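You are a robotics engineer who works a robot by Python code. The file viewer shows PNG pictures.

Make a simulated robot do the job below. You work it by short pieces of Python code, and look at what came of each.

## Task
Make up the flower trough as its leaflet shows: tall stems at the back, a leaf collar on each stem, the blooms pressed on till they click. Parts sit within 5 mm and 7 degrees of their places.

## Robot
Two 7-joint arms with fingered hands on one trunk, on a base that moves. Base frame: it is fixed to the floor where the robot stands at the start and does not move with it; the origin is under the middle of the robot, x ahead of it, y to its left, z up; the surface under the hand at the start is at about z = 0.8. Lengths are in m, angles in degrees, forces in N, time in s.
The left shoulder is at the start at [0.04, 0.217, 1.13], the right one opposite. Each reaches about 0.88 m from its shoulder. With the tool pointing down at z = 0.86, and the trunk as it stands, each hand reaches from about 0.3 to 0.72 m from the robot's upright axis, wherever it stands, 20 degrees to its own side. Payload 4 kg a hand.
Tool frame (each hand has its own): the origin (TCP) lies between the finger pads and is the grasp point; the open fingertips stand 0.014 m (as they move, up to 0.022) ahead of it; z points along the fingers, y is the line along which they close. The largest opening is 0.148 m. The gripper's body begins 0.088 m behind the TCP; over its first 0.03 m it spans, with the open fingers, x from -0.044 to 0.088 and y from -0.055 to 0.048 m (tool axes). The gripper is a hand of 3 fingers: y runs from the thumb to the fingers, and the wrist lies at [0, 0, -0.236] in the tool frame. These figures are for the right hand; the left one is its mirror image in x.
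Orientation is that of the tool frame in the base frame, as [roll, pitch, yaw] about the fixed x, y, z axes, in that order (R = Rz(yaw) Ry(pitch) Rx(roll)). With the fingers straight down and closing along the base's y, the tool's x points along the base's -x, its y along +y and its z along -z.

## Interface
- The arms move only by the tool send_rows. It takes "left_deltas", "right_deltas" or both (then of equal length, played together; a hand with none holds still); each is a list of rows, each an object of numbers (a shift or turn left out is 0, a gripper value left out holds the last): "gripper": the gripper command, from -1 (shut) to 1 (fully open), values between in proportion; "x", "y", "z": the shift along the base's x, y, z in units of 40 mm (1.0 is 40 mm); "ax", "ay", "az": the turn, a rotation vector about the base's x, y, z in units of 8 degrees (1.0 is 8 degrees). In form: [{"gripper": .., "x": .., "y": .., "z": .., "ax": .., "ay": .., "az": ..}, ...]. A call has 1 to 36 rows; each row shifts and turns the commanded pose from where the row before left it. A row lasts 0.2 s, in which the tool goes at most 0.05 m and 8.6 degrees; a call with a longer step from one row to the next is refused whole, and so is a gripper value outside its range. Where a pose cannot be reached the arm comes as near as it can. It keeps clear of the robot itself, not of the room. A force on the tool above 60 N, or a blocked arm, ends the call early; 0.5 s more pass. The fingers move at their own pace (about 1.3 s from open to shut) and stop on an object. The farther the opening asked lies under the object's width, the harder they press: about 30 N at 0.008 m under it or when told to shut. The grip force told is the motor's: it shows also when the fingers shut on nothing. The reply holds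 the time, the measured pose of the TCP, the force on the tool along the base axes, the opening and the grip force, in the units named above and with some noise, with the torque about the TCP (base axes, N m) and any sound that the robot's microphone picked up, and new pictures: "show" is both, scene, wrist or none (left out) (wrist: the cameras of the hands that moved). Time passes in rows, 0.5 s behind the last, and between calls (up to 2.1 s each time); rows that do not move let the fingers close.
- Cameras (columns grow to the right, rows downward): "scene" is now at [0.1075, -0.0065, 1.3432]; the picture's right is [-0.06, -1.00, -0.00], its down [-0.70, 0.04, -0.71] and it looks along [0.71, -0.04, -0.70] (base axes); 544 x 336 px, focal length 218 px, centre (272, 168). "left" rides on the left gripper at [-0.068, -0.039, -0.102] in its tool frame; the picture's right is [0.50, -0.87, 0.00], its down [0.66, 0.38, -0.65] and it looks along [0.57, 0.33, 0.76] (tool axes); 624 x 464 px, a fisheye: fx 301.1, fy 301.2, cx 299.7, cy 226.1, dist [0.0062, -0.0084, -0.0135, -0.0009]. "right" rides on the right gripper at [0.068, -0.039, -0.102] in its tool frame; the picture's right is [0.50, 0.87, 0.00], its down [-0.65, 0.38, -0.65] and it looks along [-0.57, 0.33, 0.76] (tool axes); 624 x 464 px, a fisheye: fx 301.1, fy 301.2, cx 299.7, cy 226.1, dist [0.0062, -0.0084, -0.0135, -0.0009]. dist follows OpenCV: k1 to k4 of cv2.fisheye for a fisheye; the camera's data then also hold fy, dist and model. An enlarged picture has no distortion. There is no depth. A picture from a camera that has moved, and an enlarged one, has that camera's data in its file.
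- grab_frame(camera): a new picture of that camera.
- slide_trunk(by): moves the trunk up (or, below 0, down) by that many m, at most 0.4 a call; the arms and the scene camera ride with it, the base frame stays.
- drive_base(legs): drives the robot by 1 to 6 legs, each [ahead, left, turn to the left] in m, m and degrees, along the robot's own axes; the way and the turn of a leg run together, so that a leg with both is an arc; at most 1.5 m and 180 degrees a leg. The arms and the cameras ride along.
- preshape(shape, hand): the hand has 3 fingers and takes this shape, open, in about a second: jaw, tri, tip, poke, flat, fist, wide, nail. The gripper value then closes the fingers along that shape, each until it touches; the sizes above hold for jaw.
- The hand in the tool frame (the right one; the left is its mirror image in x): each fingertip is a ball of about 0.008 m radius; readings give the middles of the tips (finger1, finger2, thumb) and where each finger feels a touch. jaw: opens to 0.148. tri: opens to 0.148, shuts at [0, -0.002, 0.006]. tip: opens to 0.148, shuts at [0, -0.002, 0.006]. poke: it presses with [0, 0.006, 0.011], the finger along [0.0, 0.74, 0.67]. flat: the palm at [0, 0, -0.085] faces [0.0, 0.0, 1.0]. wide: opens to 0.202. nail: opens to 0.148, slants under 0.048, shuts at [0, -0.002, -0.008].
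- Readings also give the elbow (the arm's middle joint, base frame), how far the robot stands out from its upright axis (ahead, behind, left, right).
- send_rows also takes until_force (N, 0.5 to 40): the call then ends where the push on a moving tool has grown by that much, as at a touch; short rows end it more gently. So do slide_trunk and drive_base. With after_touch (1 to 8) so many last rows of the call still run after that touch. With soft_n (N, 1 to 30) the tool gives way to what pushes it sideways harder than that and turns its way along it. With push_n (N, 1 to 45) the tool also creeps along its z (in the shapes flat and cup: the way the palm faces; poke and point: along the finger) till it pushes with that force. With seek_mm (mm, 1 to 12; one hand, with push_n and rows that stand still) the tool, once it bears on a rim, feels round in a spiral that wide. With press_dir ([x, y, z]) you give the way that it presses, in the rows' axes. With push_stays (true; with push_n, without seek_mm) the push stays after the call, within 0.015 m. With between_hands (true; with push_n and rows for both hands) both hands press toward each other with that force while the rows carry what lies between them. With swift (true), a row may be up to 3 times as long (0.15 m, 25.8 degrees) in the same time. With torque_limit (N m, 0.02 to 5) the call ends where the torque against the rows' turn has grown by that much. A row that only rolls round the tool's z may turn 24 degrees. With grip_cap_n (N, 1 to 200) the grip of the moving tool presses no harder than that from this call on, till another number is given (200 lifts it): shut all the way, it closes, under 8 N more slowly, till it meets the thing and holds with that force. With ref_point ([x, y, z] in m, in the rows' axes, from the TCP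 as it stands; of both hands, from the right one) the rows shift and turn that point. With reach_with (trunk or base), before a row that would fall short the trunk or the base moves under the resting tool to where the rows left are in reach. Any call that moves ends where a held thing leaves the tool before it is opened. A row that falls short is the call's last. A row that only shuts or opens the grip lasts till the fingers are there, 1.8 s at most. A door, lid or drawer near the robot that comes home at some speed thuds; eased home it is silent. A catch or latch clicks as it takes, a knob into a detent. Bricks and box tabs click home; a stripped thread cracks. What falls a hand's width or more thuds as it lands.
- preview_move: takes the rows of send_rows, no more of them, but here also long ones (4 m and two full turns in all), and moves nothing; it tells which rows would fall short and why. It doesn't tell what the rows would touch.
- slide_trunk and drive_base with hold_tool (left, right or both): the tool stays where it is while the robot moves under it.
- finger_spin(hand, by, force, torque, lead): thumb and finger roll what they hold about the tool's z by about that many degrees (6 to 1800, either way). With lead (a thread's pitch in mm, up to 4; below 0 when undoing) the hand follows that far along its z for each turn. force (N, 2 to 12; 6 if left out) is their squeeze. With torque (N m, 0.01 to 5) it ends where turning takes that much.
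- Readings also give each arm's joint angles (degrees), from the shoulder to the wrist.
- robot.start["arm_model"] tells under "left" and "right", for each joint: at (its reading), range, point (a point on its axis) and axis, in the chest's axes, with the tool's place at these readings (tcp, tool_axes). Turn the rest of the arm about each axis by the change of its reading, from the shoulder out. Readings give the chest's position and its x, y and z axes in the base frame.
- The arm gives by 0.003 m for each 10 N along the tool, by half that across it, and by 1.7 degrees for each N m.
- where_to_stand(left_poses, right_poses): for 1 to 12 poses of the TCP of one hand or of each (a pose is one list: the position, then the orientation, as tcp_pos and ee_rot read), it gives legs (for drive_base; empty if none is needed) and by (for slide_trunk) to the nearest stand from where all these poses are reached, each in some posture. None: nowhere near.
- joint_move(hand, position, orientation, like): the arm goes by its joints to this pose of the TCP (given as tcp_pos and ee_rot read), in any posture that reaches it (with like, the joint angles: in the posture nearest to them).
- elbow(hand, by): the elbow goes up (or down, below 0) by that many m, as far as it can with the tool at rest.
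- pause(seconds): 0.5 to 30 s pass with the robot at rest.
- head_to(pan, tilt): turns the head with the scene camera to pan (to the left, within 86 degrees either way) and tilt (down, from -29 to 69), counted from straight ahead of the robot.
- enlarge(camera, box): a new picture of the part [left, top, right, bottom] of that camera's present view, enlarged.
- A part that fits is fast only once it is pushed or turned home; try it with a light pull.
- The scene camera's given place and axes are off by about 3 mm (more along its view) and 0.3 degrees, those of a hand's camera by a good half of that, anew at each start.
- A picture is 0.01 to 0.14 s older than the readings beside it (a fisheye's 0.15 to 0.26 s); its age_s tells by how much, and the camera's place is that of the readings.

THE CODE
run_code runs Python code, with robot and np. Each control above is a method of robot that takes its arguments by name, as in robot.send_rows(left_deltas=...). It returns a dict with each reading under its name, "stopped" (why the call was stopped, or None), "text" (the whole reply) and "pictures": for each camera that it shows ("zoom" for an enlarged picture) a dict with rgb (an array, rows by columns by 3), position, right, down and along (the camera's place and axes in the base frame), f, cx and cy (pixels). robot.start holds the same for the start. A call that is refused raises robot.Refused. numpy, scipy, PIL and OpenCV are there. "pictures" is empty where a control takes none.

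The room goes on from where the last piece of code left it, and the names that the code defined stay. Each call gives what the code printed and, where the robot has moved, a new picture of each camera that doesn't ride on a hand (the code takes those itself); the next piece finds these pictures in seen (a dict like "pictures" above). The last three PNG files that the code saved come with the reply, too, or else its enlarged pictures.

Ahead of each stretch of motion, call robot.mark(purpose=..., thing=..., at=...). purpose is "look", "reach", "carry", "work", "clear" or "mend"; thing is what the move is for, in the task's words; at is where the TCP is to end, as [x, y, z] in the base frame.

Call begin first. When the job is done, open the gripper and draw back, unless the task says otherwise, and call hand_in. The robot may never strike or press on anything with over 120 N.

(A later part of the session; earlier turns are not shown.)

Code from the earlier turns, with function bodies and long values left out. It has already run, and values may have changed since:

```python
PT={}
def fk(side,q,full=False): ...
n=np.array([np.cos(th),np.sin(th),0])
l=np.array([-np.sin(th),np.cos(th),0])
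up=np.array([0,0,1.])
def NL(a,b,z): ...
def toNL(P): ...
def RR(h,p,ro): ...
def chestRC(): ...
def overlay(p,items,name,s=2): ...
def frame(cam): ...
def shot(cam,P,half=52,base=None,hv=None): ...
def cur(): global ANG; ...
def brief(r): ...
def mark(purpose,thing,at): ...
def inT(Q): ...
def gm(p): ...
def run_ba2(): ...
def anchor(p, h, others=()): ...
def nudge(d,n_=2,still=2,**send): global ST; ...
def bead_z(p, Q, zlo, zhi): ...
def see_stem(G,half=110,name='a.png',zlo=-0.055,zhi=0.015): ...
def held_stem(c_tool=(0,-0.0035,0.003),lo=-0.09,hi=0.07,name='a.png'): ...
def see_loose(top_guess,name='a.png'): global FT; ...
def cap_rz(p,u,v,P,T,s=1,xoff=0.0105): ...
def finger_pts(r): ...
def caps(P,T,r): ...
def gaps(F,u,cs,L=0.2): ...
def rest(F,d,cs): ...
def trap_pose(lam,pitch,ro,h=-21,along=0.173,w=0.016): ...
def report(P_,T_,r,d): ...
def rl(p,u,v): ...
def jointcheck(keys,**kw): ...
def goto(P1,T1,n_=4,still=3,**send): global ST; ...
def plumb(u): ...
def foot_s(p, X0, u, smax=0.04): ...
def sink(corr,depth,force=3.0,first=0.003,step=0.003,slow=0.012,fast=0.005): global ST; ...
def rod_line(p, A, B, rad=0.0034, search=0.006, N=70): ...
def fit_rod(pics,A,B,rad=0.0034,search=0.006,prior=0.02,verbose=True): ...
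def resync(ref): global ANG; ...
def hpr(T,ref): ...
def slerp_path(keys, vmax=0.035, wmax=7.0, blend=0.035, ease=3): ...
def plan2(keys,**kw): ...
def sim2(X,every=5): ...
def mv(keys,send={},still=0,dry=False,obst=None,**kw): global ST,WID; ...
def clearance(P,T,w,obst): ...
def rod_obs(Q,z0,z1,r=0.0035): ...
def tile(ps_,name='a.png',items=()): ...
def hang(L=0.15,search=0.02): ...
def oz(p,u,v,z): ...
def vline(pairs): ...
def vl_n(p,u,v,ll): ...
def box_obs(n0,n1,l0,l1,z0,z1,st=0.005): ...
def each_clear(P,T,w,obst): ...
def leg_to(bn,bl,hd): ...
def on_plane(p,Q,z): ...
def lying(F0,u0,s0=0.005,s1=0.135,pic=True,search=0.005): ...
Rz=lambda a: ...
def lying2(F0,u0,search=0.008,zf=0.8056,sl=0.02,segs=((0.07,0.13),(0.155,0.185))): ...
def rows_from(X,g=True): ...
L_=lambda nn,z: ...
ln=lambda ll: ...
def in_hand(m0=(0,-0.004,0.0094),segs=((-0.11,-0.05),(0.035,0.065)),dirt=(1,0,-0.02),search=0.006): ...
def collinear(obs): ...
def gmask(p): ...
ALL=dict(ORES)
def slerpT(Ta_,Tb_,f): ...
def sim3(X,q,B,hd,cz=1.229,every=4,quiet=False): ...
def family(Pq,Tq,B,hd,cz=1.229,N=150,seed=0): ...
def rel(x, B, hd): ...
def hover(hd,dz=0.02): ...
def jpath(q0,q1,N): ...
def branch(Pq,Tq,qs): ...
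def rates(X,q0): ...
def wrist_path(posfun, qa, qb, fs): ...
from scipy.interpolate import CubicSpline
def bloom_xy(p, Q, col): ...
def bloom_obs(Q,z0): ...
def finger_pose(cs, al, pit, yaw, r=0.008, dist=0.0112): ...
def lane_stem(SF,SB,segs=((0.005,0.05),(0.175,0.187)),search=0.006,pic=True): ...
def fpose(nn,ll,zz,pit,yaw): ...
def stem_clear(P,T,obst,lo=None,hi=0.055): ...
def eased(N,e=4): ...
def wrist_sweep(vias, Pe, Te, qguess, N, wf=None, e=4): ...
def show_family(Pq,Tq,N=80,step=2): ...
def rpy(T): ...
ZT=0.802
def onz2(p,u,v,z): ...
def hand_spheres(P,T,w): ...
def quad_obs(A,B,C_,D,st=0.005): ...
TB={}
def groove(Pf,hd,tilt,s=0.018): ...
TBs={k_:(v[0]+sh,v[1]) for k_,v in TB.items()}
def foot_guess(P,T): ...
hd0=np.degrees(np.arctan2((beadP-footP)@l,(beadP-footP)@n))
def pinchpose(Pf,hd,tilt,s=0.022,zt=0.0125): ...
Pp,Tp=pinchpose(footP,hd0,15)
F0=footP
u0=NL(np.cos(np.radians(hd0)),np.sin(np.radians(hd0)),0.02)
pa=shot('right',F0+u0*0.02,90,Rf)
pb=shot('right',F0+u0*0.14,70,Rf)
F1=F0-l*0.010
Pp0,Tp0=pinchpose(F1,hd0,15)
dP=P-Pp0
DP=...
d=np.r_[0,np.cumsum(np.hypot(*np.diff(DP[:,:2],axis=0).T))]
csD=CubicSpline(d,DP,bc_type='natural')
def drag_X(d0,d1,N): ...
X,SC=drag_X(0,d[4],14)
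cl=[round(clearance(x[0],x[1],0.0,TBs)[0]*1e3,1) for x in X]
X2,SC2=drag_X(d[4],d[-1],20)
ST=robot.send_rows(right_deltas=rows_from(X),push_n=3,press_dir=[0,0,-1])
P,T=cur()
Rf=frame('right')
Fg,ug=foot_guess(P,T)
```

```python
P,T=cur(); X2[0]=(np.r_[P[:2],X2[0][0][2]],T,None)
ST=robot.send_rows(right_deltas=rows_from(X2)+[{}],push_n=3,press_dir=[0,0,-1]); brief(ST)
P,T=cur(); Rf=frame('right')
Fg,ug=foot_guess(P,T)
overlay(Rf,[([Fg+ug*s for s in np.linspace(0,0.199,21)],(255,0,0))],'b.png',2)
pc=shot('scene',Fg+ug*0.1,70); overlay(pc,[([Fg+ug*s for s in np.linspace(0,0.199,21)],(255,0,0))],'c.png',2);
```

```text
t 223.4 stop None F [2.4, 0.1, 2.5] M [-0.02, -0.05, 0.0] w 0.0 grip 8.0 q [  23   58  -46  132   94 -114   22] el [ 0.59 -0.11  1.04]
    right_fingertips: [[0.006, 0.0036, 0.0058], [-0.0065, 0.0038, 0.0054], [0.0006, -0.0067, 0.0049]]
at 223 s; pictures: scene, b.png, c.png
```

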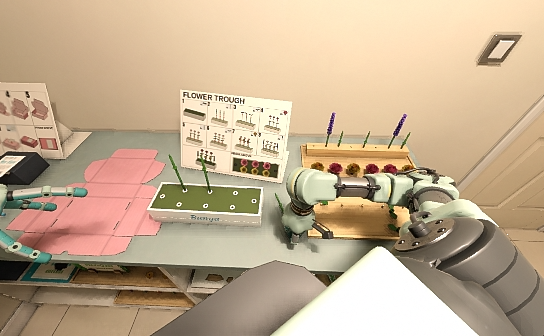

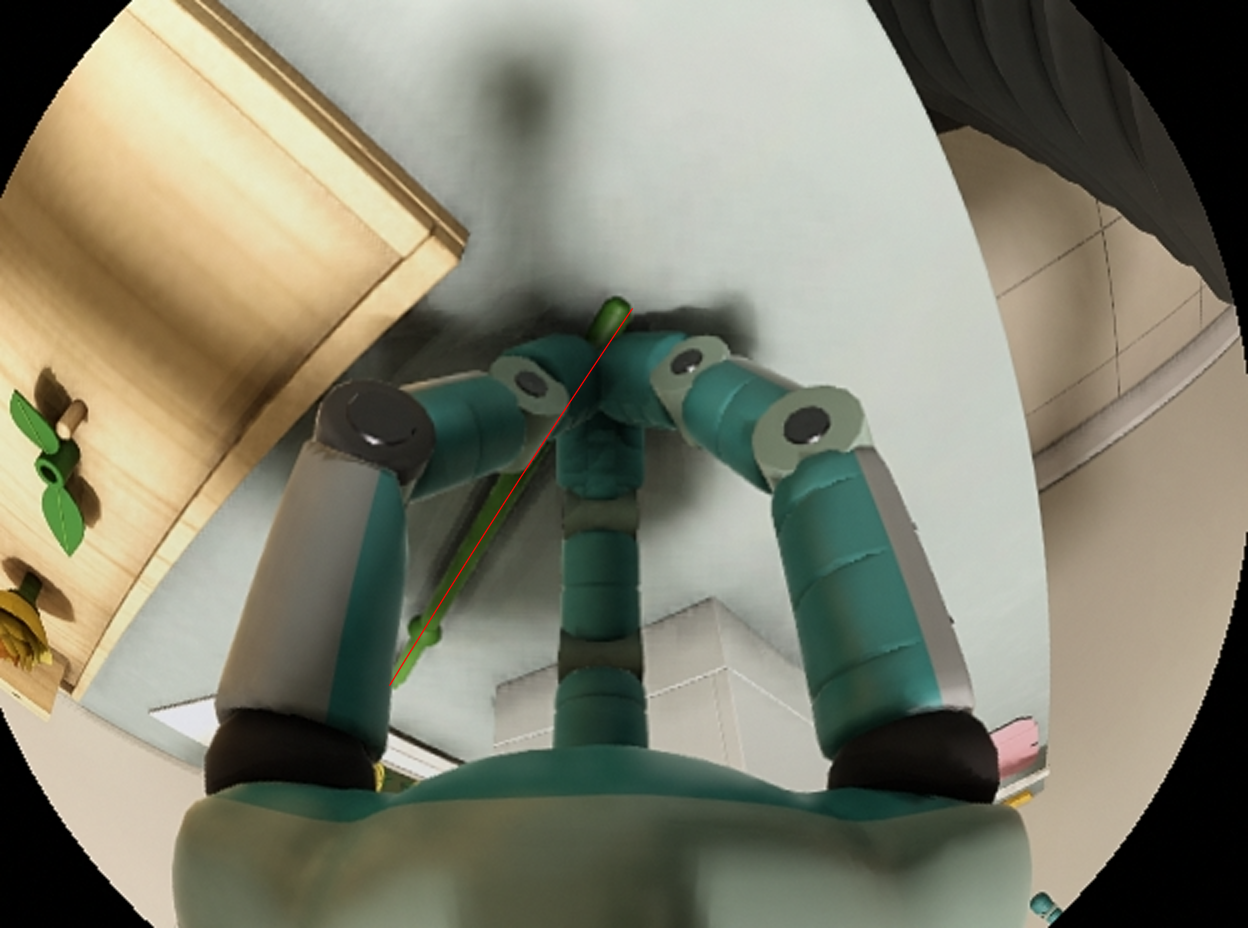

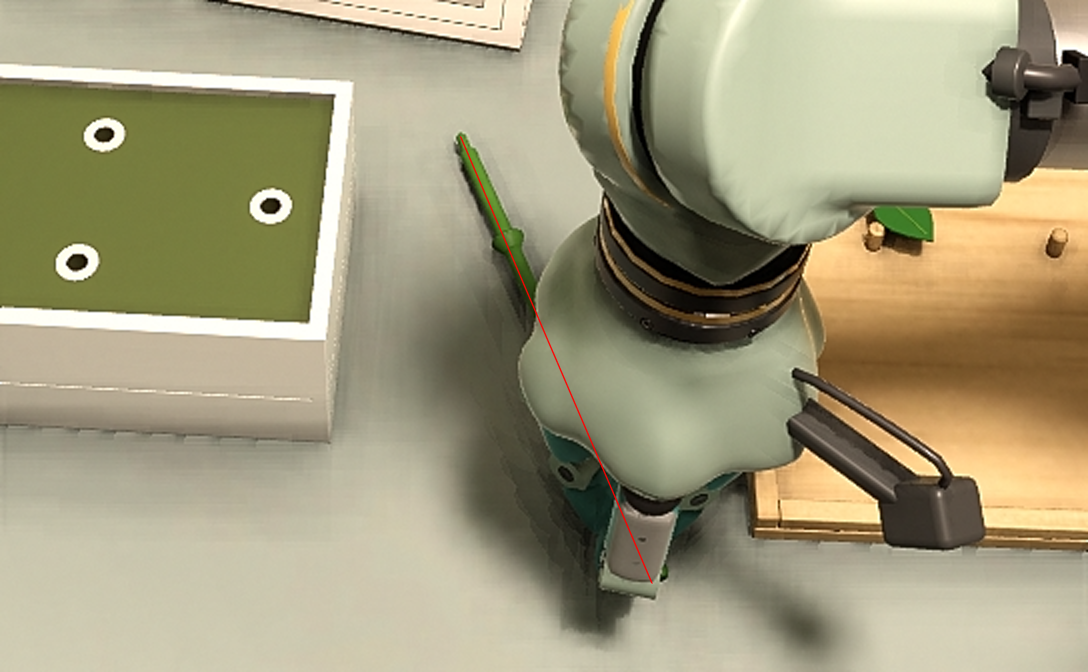

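```python
pa=shot('right',Fg+ug*0.0,60,Rf); pb=shot('right',Fg+ug*0.13,70,Rf)
SF=Fg-l*0.003; SB=Fg+ug*0.1442
def lying3(SF,SB,segs,z0,search=0.006,pic=True):
    su=(SB-SF)/np.linalg.norm(SB-SF); Rf=frame('right'); pts=[]; pics=[]
    for s0,s1 in segs:
        p=shot('right',SF+su*(s0+s1)/2,70,Rf); pics.append(p)
        a,b,r_,sc,w=rod_line(p,SF+su*s0,SF+su*s1,0.0034,search)
        for q,s in ((a,s0),(b,s1)):
            d=q-p['position']; pts.append(p['position']+d*((z0+0.00345+0.02*s)-p['position'][2])/d[2])
        print('  r %.2f sc %.2f w %.2f'%(r_*1e3,sc,w))
    pts=np.array(pts); m=pts.mean(0); u_=np.linalg.svd(pts-m)[2][0]; u_*=np.sign(u_@su)
    F=m+u_*((SF-m)@u_); Bd=F+u_*0.1442; print('foot',toNL(F),'hd',np.degrees(np.arctan2(u_@l,u_@n)).round(2),'res',(np.linalg.norm(np.cross(pts-m,u_),axis=1)*1e3).round(2))
    if pic: tile(pics+[shot('right',Bd,52,Rf),shot('scene',Bd,30)],items=[([F,F+u_*0.199],(255,0,0)),([Bd],(0,0,255)),([F],(0,0,255)),([F+u_*0.199],(0,0,255))])
    return F,Bd
SF,SB=lying3(SF,SB,((0.003,0.012),(0.07,0.13)),ZT)
su=(SB-SF)/np.linalg.norm(SB-SF); hd0=np.degrees(np.arctan2(su@l,su@n))
Pg,Tg=pinchpose(SF,hd0,0.5,s=0.119,zt=0.009); print(toNL(Pg),each_clear(Pg,Tg,0.024,TB),hpr(Tg,(1,90,180)))
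HM=np.array([0,-0.0045,0.009]); HU=np.array([-1,0,-0.02]); HU/=np.linalg.norm(HU); HS=0.119
def hover(hd,dz=0.02,h='hB3'):
    Th=RR(hd,0,180); Th=plumb(Th@HU)@Th; return PT[h]+up*(dz+HS)-Th@HM,Th
ALL['trough']=box_obs(0.618,0.735,0.293,0.64,0.872,0.872,0.003)
for k_ in ('end','leaflet','tray'): ALL[k_]=TB[k_]
q0=np.array(ST['right_joint angles'],float)
for hd in (25,35,45):
    Ph,Th=hover(hd,0.016)
    ks=[(P,T,0),(Pg,Tg,0),(Pg+up*0.03,Tg,0),(NL(0.69,0.225,0.93),RR(5,50,180),0),(NL(0.70,0.24,1.005),RR(hd*0.6,10,180),0),(Ph+up*0.012-l*0.05,Th,0),(Ph,Th,0),(Ph-up*0.052,Th,0)]
    X=slerp_path(ks,vmax=0.02,wmax=5); Q,rt,e=rates(X,q0)
    print(hd,len(X),rt.round(),round(e,4),np.round(Q[-1]),'min|q6|',np.abs(Q[:,5]).min().round(),'max q4',Q[:,3].max().round(),each_clear(X[-1][0],Th,0.003,{k_:ALL[k_] for k_ in ('trough','end','B2')}),each_clear(X[-1][0],Th,0.03,{k_:ALL[k_] for k_ in ('trough','end','B2')}))
    pts=fk('right',Q[-1],True)[2]; C,Rb=chestRC(); print('  el',toNL(Rb@pts[3]+C).round(2),'wr',toNL(Rb@pts[5]+C).round(2))
    print('  ',robot.preview_move(right_deltas=rows_from(X[::2],False)[:36])['text'].split('\n')[0])
```

```text
r 3.50 sc 1.03 w 1.00
  r 3.55 sc 1.21 w 1.00
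foot [0.5668 0.1761 0.8054] hd 22.22 res [0.02 0.02 0.   0.  ]
[0.6757 0.2241 0.8169] {'wall': 26.1, 'end': 18.4, 'leaflet': 100.5, 'tray': 42.0, 'B1': 272.9, 'B2': 188.0} [-86.4739  90.4996  92.3027]
25 34 [ 8.  7.  8.  5.  9. 10. 11.] 0.0315 [ -8.  11.  -7. 123.  11. -29. -76.] min|q6| 29.0 max q4 141.0 {'trough': 8.2, 'end': 9.6, 'B2': 68.8} {'trough': 8.2, 'end': 9.6, 'B2': 64.8}
  el [0.35 0.01 0.87] wr [0.53 0.21 0.96]
   right hand would fall short: row 8, 9, 10, 11, 12, 13, 14 (row 8: joint 4 at its end (1 is at the shoulder); short by 0.011 m and 5.0 degrees; another posture of the arm reaches the last pose; with reach_with the robot looks for a place from which the rows are in reach)
35 34 [ 8.  6.  8.  5.  8. 10. 11.] 0.0282 [ -6.  25. -11. 120.  20. -22. -75.] min|q6| 22.0 max q4 141.0 {'trough': 15.9, 'end': 17.0, 'B2': 70.4} {'trough': 15.9, 'end': 17.0, 'B2': 67.4}
  el [ 0.41 -0.05  0.9 ] wr [0.56 0.18 0.96]
   right hand would fall short: row 8, 9, 10, 11, 12, 13 (row 8: joint 4 at its end (1 is at the shoulder); short by 0.011 m and 5.0 degrees; another posture of the arm reaches the last pose; with reach_with the robot looks for a place from which the rows are in reach)
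45 35 [ 8.  5.  8.  5.  7. 10. 10.] 0.0248 [ -1.  40. -20. 116.  26. -10. -75.] min|q6| 10.0 max q4 141.0 {'trough': 20.2, 'end': 20.9, 'B2': 72.1} {'trough': 20.2, 'end': 20.9, 'B2': 70.2}
  el [ 0.48 -0.09  0.94] wr [0.6  0.16 0.96]
   right hand would fall short: row 8, 9, 10, 11, 12, 13 (row 8: joint 4 at its end (1 is at the shoulder); short by 0.009 m and 5.0 degrees; another posture of the arm reaches the last pose; with reach_with the robot looks for a place from which the rows are in reach)
at 223 s; pictures: scene, a.png
```

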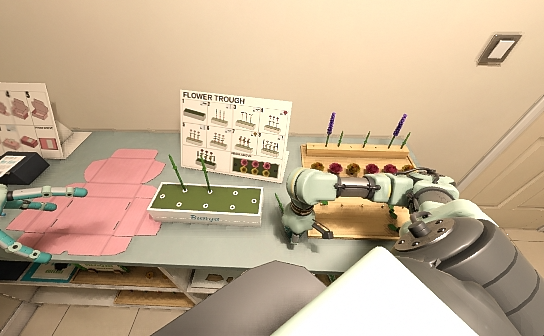

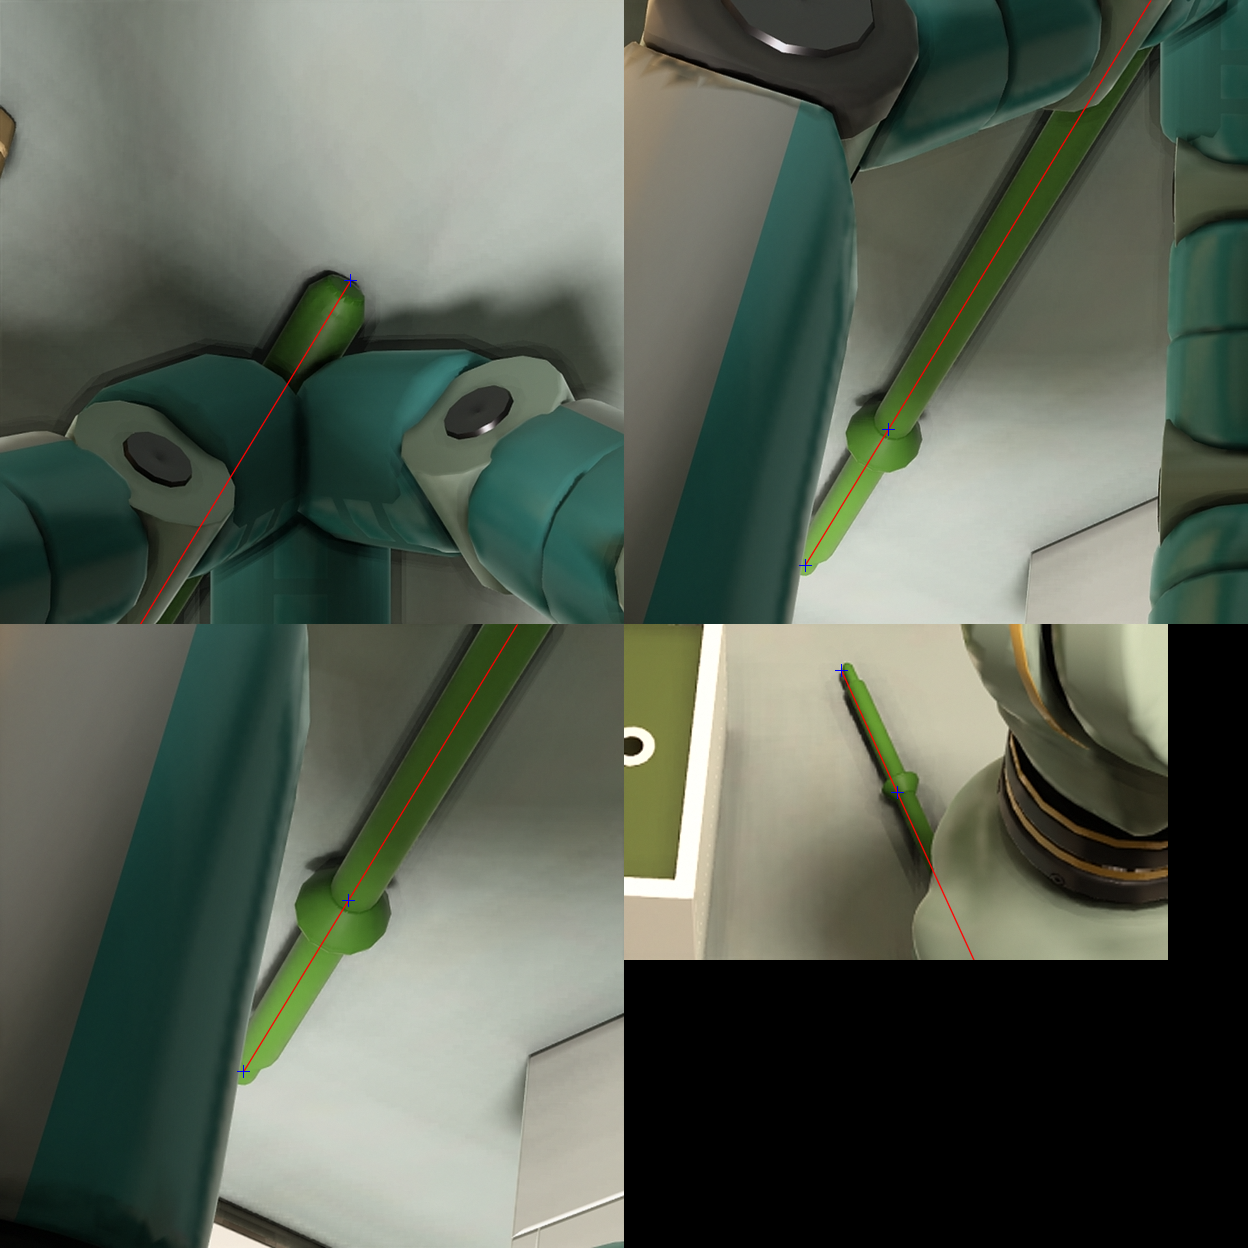

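```python
Ph,Th=hover(35,0.016)
for mid in ([(NL(0.69,0.23,0.90),RR(24,66,180),0),(NL(0.705,0.245,0.965),RR(36,35,180),0),(NL(0.705,0.275,1.012),RR(36,6,180),0)],):
    ks=[(P,T,0),(Pg,Tg,0),(Pg+up*0.03,Tg,0)]+mid+[(Ph+up*0.010-l*0.04,Th,0),(Ph,Th,0),(Ph-up*0.052,Th,0)]
    X=slerp_path(ks,vmax=0.02,wmax=5); Q,rt,e=rates(X,q0)
    print(len(X),rt.round(),round(e,4),np.round(Q[-1]),'min|q6|',np.abs(Q[:,5]).min().round(),'max q4',Q[:,3].max().round())
    print('  ',robot.preview_move(right_deltas=rows_from(X[::2],False)[:36])['text'].split('\n')[0])
    print([stem_clear(x[0],x[1],ALL,hi=0.08) for x in X[8::2]])
WID=0.0
keys=[(P+up*0.008,None,0.008),(P+up*0.016+su*0.02,Tg,0.02),(Pg+up*0.014-su*0.02,Tg,0.024),(Pg+up*0.008,Tg,0.024)]
mark('mend','dropped tall stem: pinch it below the bead',Pg)
mv(keys,obst=TB,vmax=0.018,wmax=6,blend=0.012,still=3)
SF,SB=lying3(SF+su*0.002,SB+su*0.002,((0.01,0.08),(0.155,0.185)),ZT)
P,T=cur(); su=(SB-SF)/np.linalg.norm(SB-SF); print((inT(SF+su*0.119)*1e3).round(1),(T.T@su).round(3))
```

```text
35 [5. 4. 4. 4. 5. 8. 5.] 0.0002 [ -5.  27. -13. 120.  15. -21. -69.] min|q6| 21.0 max q4 137.0
   every row is in reach
[(0.031, 'tray'), (0.023, 'tray'), (0.0209, 'tray'), (0.024, 'tray'), (0.0333, 'tray'), (0.0463, 'tray'), (0.0639, 'tray'), (0.0642, 'trough'), (0.0441, 'trough'), (0.0181, 'trough'), (0.0168, 'trough'), (0.0091, 'trough'), (-0.0022, 'trough'), (-0.0022, 'trough')]
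least clearance 17.7 mm ('tray', [5.0, -24.0, -7.0]) row 0 of 8
rows 11 at [0.6762 0.2243 0.8252] err mm [0.5 0.2 0.3]
t 225.9 stop None F [-1.3, -0.1, 3.3] M [0.04, -0.06, -0.01] w 0.0237 grip 0.1 q [  34   51  -46  113  100 -120   12] el [ 0.61 -0.05  1.04]
    right_mean force: [-0.29, -0.07, 2.12]
    right_fingertips: [[0.0177, 0.0097, 0.006], [-0.0159, 0.0086, 0.0058], [-0.0001, -0.0205, 0.0062]]
    right_touch: [-, [-0.0153, 0.0066, 0.0151], -]
  r 3.60 sc 0.14 w 0.96
  r 3.80 sc 0.02 w 0.42
foot [0.5675 0.1794 0.8055] hd 23.61 res [0.34 0.44 0.42 0.53]
[-1.3  2.2 17.2] [-0.999  0.032 -0.021]
at 227 s; pictures: scene, a.png
```

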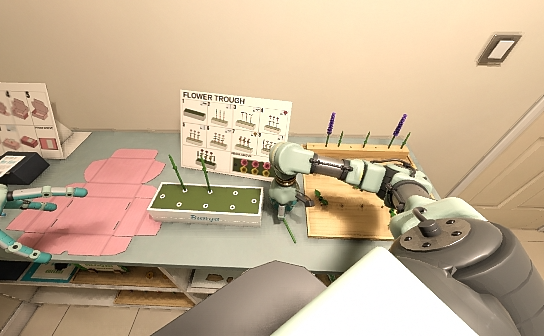

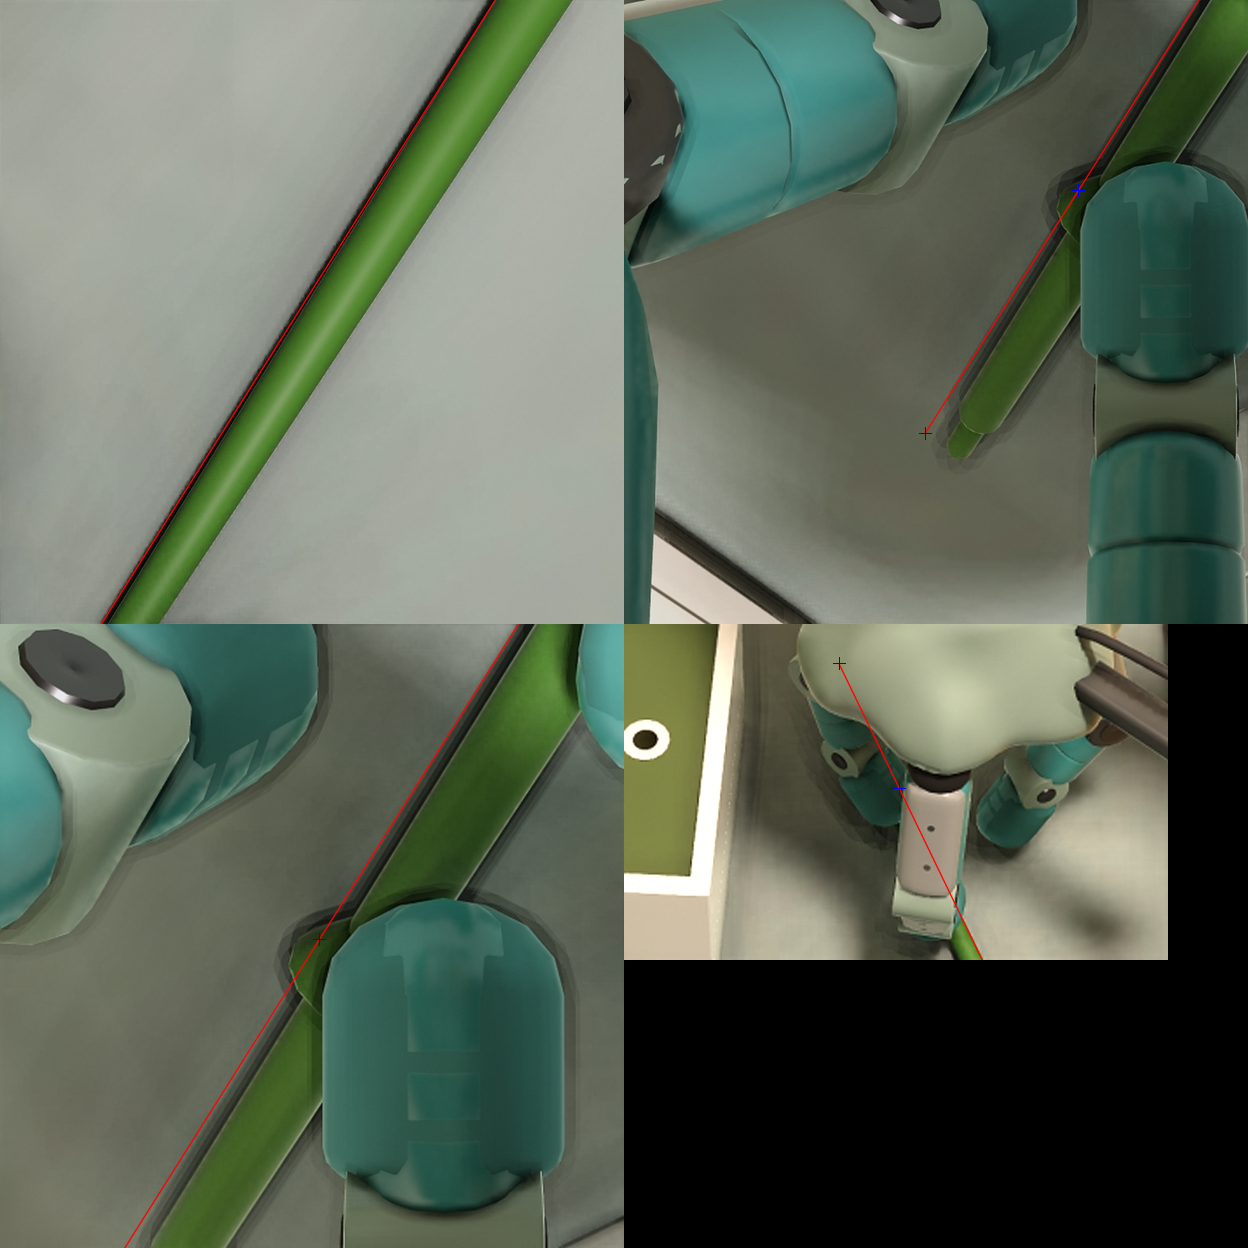

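```python
SF,SB=lying3(SF+T[:,1]*0.003,SB+T[:,1]*0.005,((0.01,0.08),(0.165,0.185)),ZT,search=0.005)
su=(SB-SF)/np.linalg.norm(SB-SF); print((inT(SF+su*0.119)*1e3).round(1),(T.T@su).round(3))
hd0=np.degrees(np.arctan2(su@l,su@n))
Pg,Tg=pinchpose(SF,hd0,0.5,s=0.119,zt=0.009); print(toNL(Pg),each_clear(Pg,Tg,0.024,TB))
```

```text
r 3.50 sc 1.92 w 1.00
  r 3.50 sc 1.63 w 1.00
foot [0.5662 0.1826 0.8055] hd 24.34 res [0.03 0.05 0.   0.02]
[-1.2  7.2 17.2] [-0.999  0.045 -0.021]
[0.6733 0.2346 0.8169] {'wall': 21.1, 'end': 7.0, 'leaflet': 105.5, 'tray': 50.3, 'B1': 261.4, 'B2': 176.5}
at 227 s; pictures: a.png
```

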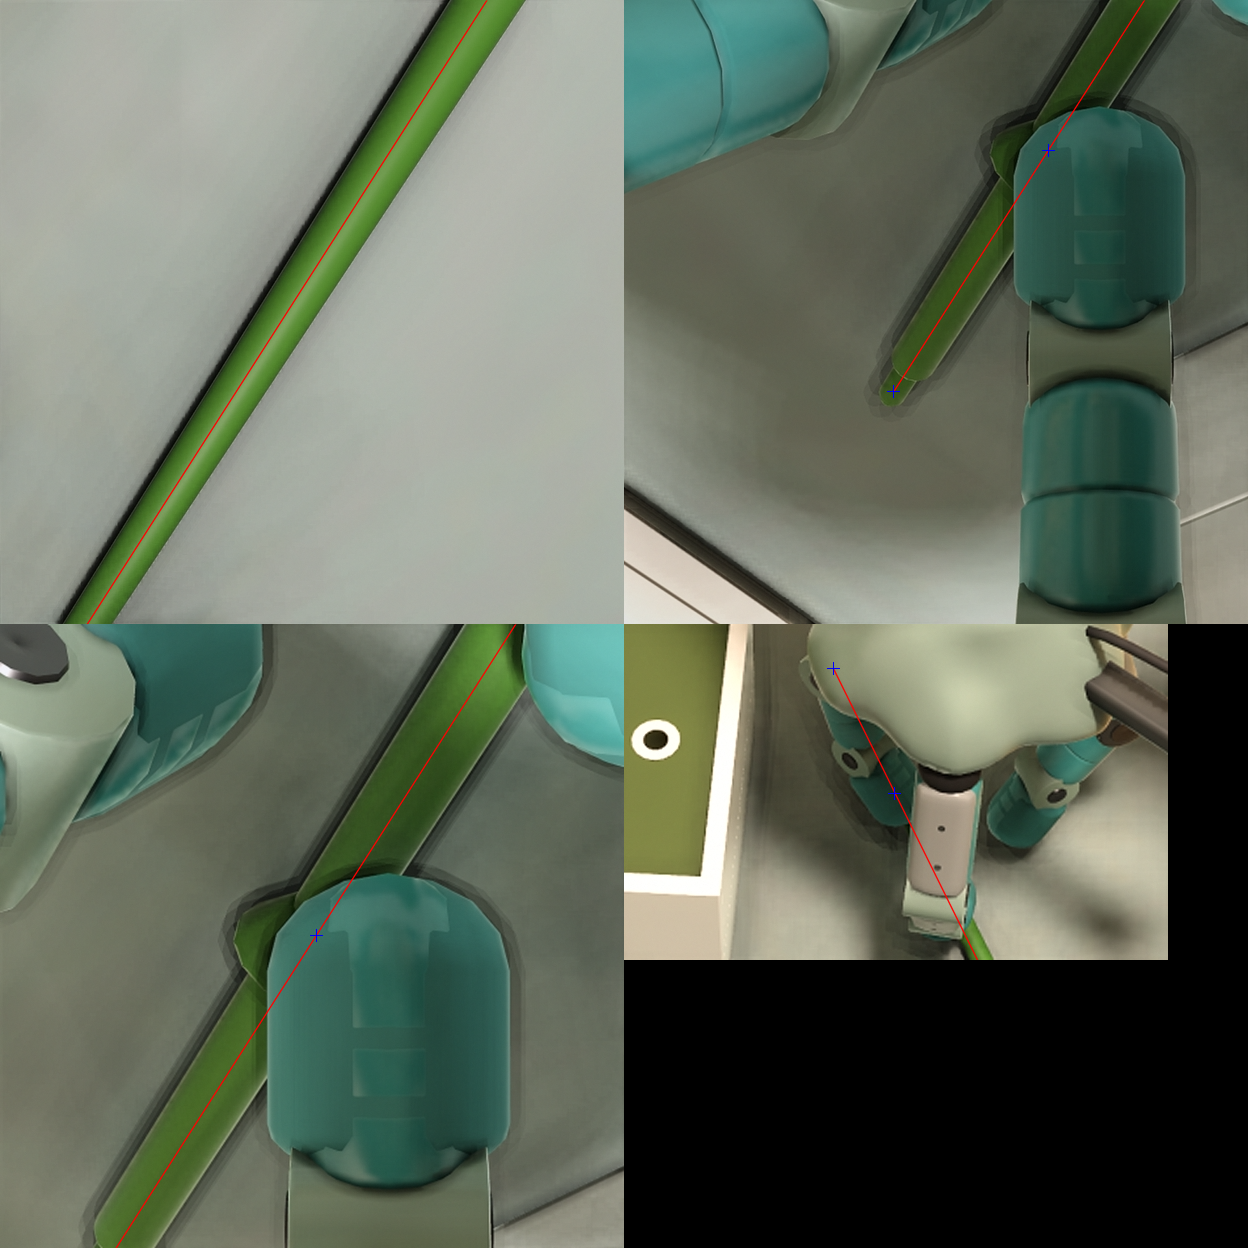

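```python
P,T=cur()
X=[(P,T,None),(P+up*0.001,T,None),(P+up*0.003,T,None),(P+up*0.005+(Pg-P)*[1,1,0]*0.15,T,None),(Pg+up*0.0125-(Pg-P)*[1,1,0]*0.45,slerpT(T,Tg,0.5),None),(Pg+up*0.011-(Pg-P)*[1,1,0]*0.1,Tg,None),(Pg+up*0.009,Tg,None)]
ST=robot.send_rows(right_deltas=rows_from(X)+[{},{},{}]); brief(ST)
SF,SB=lying3(SF,SB,((0.01,0.08),(0.165,0.185)),ZT-0.001,search=0.007)
P,T=cur(); su=(SB-SF)/np.linalg.norm(SB-SF); print((inT(SF+su*0.119)*1e3).round(1),(T.T@su).round(3))
```

```text
t 229.0 stop None F [0.3, 0.7, 0.5] M [0.01, 0.01, 0.0] w 0.0241 grip 0.1 q [  35   49  -47  112  100 -121   10] el [ 0.62 -0.04  1.04]
    right_mean force: [0.39, -0.21, 0.07]
    right_fingertips: [[0.0177, 0.0097, 0.006], [-0.0184, 0.0095, 0.0058], [-0.0001, -0.0205, 0.0062]]
  r 3.50 sc 1.75 w 0.95
  r 3.50 sc 1.77 w 1.00
foot [0.5658 0.1836 0.8045] hd 24.35 res [0.02 0.04 0.01 0.01]
[ 0.6 -3.  16.7] [-1.    -0.001 -0.023]
at 229 s; pictures: scene, a.png
```

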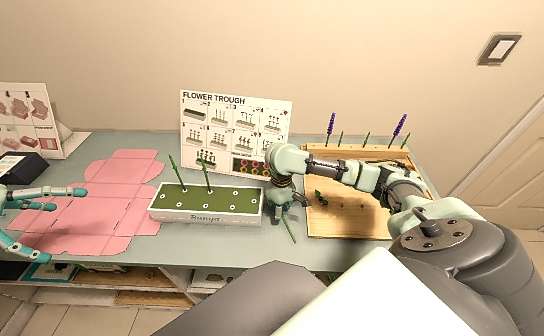

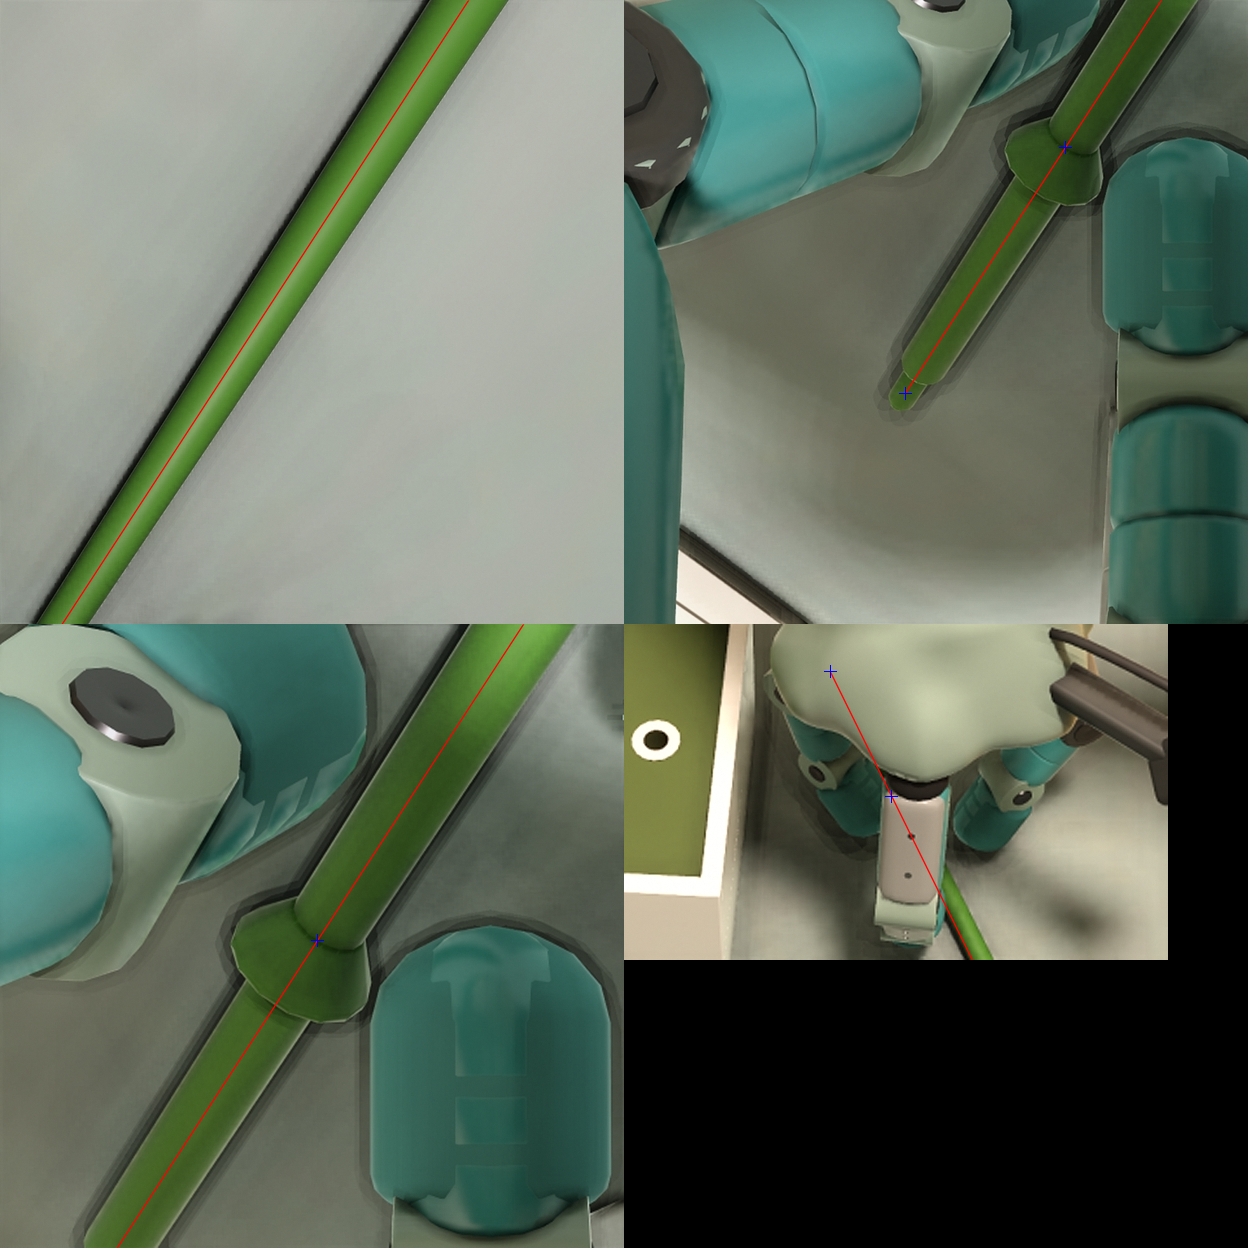

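```python
P,T=cur(); sh_=-T[:,0]*0.004+T[:,1]*0.001; sh_[2]=0
X=[(P,T,None)]+[(P+sh_*f-up*zz,T,None) for f,zz in ((0.5,0.002),(1,0.004),(1,0.006),(1,0.007),(1,0.008),(1,0.009),(1,0.010),(1,0.011),(1,0.012))]
ST=robot.send_rows(right_deltas=rows_from(X),until_force=2.0); brief(ST)
P,T=cur(); print(toNL(P),(inT(SF+su*0.123)*1e3).round(1))
ST=robot.send_rows(right_deltas=[dict(gripper=-1),dict(),dict()],grip_cap_n=15); WID=0.0; brief(ST)
SF,SB=lying3(SF,SB,((0.01,0.08),(0.165,0.185)),ZT-0.001,search=0.005)
P,T=cur(); su=(SB-SF)/np.linalg.norm(SB-SF); print((inT(SF+su*0.123)*1e3).round(1),(T.T@su).round(3))
```

```text
t 231.2 stop stopped in row 8 (right hand): the force on the tool changed by as much as was asked; the commanded pose now lies on the row's line, as far along as the tool got F [0.5, -0.1, 0.0] M [0.0, -0.02, -0.03] w 0.0241 grip 0.1 q [  34   48  -47  111   99 -120    9] el [ 0.61 -0.04  1.03]
    right_fingertips: [[0.0177, 0.0097, 0.006], [-0.0168, 0.0094, 0.0057], [-0.0001, -0.0205, 0.0062]]
    right_touch: [-, [-0.0189, 0.005, 0.0147], [-0.0015, -0.0218, 0.0149]]
    stopped in row 8 (right hand): the force on the tool changed by as much as was asked; the commanded pose now lies on the row's line, as far along as the tool got
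[0.6752 0.2391 0.8161] [-0.4 -5.5  9.1]
t 232.4 stop None F [0.6, 1.4, 3.9] M [-0.02, 0.0, 0.02] w 0.0033 grip 5.7 q [  35   48  -47  111   99 -120    9] el [ 0.61 -0.04  1.03]
    right_mean force: [0.58, 0.46, 2.06]
    right_fingertips: [[0.0078, 0.0052, 0.0073], [-0.0066, 0.0043, 0.0067], [0.0003, -0.0142, 0.0055]]
    right_touch: [-, [-0.0058, 0.0014, 0.0141], [-0.0004, -0.0075, 0.0078]]
  r 3.45 sc 1.79 w 0.91
  r 3.50 sc 1.75 w 1.00
foot [0.5641 0.1875 0.8045] hd 23.4 res [0.   0.01 0.02 0.02]
[ 0.5 -3.6 10.3] [-1.    -0.018 -0.02 ]
at 232 s; pictures: scene, a.png
```

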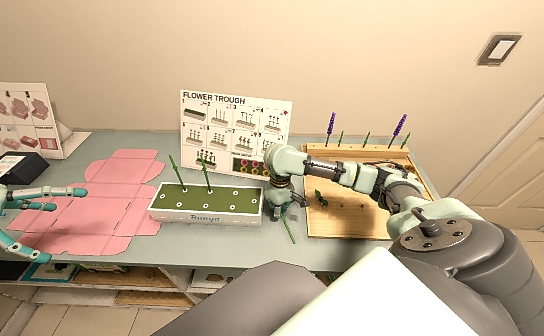

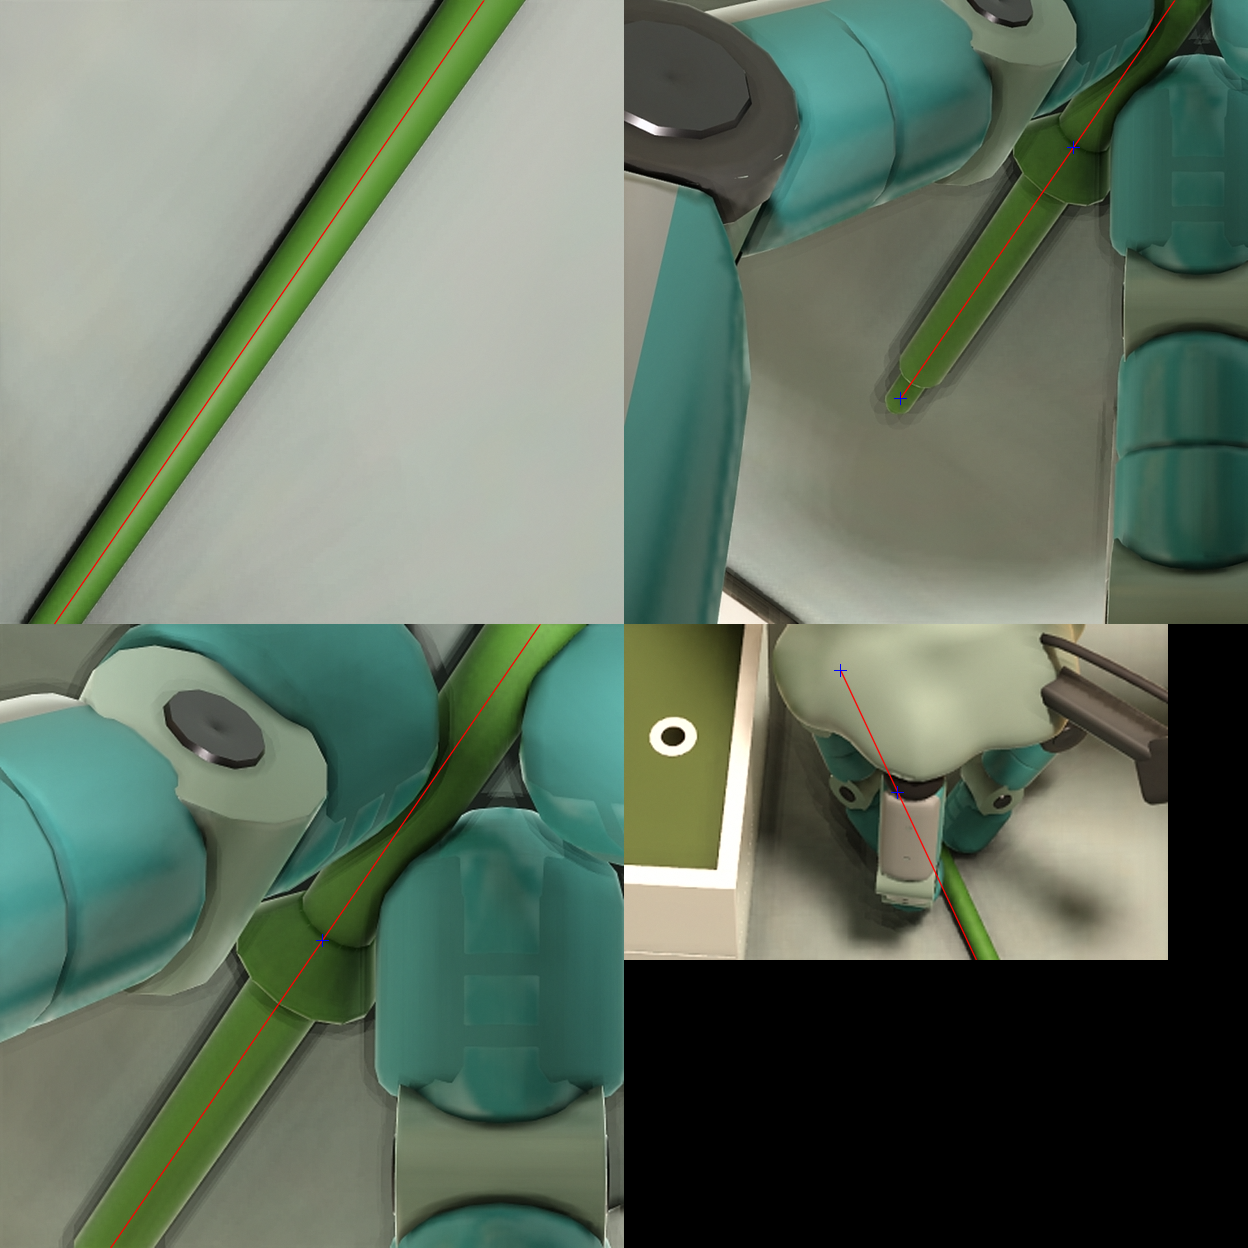

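```python
ST=robot.pause(seconds=1.0); brief(ST)
P,T=cur(); print(toNL(P)); pz=shot('right',P+T@np.array([0,-0.004,0.009]),45); tile([pz])
```

```text
t 233.4 stop None F [0.4, 0.1, 4.1] M [0.03, -0.01, 0.02] w 0.0046 grip 5.3 q [  35   48  -47  111   99 -120    9] el [ 0.61 -0.04  1.03]
    right_mean force: [0.57, 0.06, 2.94]
    right_fingertips: [[0.0064, 0.0025, 0.0047], [-0.0061, 0.003, 0.0064], [-0.0001, -0.013, 0.0065]]
    right_touch: [-, -, [0.0004, -0.008, 0.008]]
[0.676  0.239  0.8172]
at 233 s; pictures: scene, a.png
```

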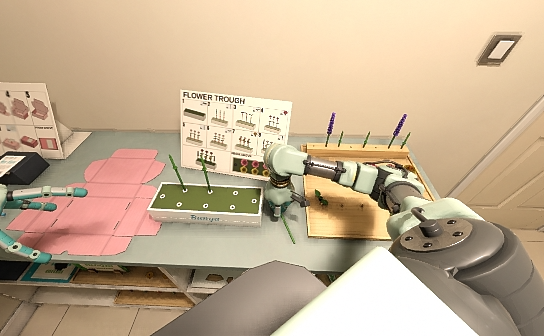

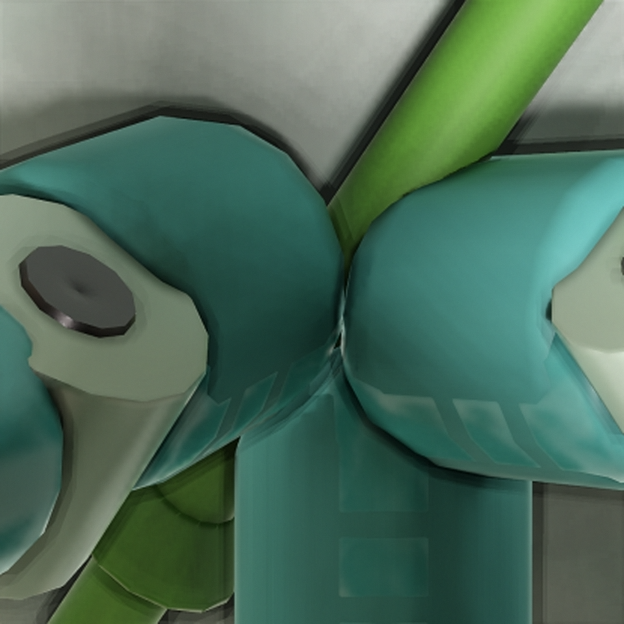

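```python
mark('carry','tall stem to the back row, right hole',P+up*0.012)
nudge(up*0.013,n_=4,still=3)
P,T=cur()
HM=np.array([0,-0.005,0.011]); HS=0.1205
c=P+T@HM; u=T@HU; Rf=frame('right')
pics=[shot('right',c-u*0.06,90,Rf),shot('right',c+u*0.05,70,Rf),shot('left',c+up*0.06,30),shot('scene',c-u*0.07,30)]
tile(pics,items=[([c-u*HS,c+u*(0.199-HS)],(255,0,0)),([c-u*HS],(0,0,255)),([c+u*(0.199-HS)],(0,0,255)),([c+u*(0.1442-HS)],(0,0,255))])
```

```text
moved mm [-0.66 -0.18  8.03] z 0.8253
t 234.9 stop stopped in row 5 (right hand): the held thing left the tool; the commanded pose is now the measured one F [-0.6, 0.2, -0.3] M [-0.02, 0.04, 0.0] w 0.0 grip 10.3 q [  36   49  -48  112  101 -121   11] el [ 0.62 -0.04  1.04]
    right_fingertips: [[0.0068, 0.0035, 0.0067], [-0.0065, 0.0037, 0.0064], [0.0004, -0.0081, 0.0066]]
    stopped in row 5 (right hand): the held thing left the tool; the commanded pose is now the measured one
at 235 s; pictures: scene, a.png
```

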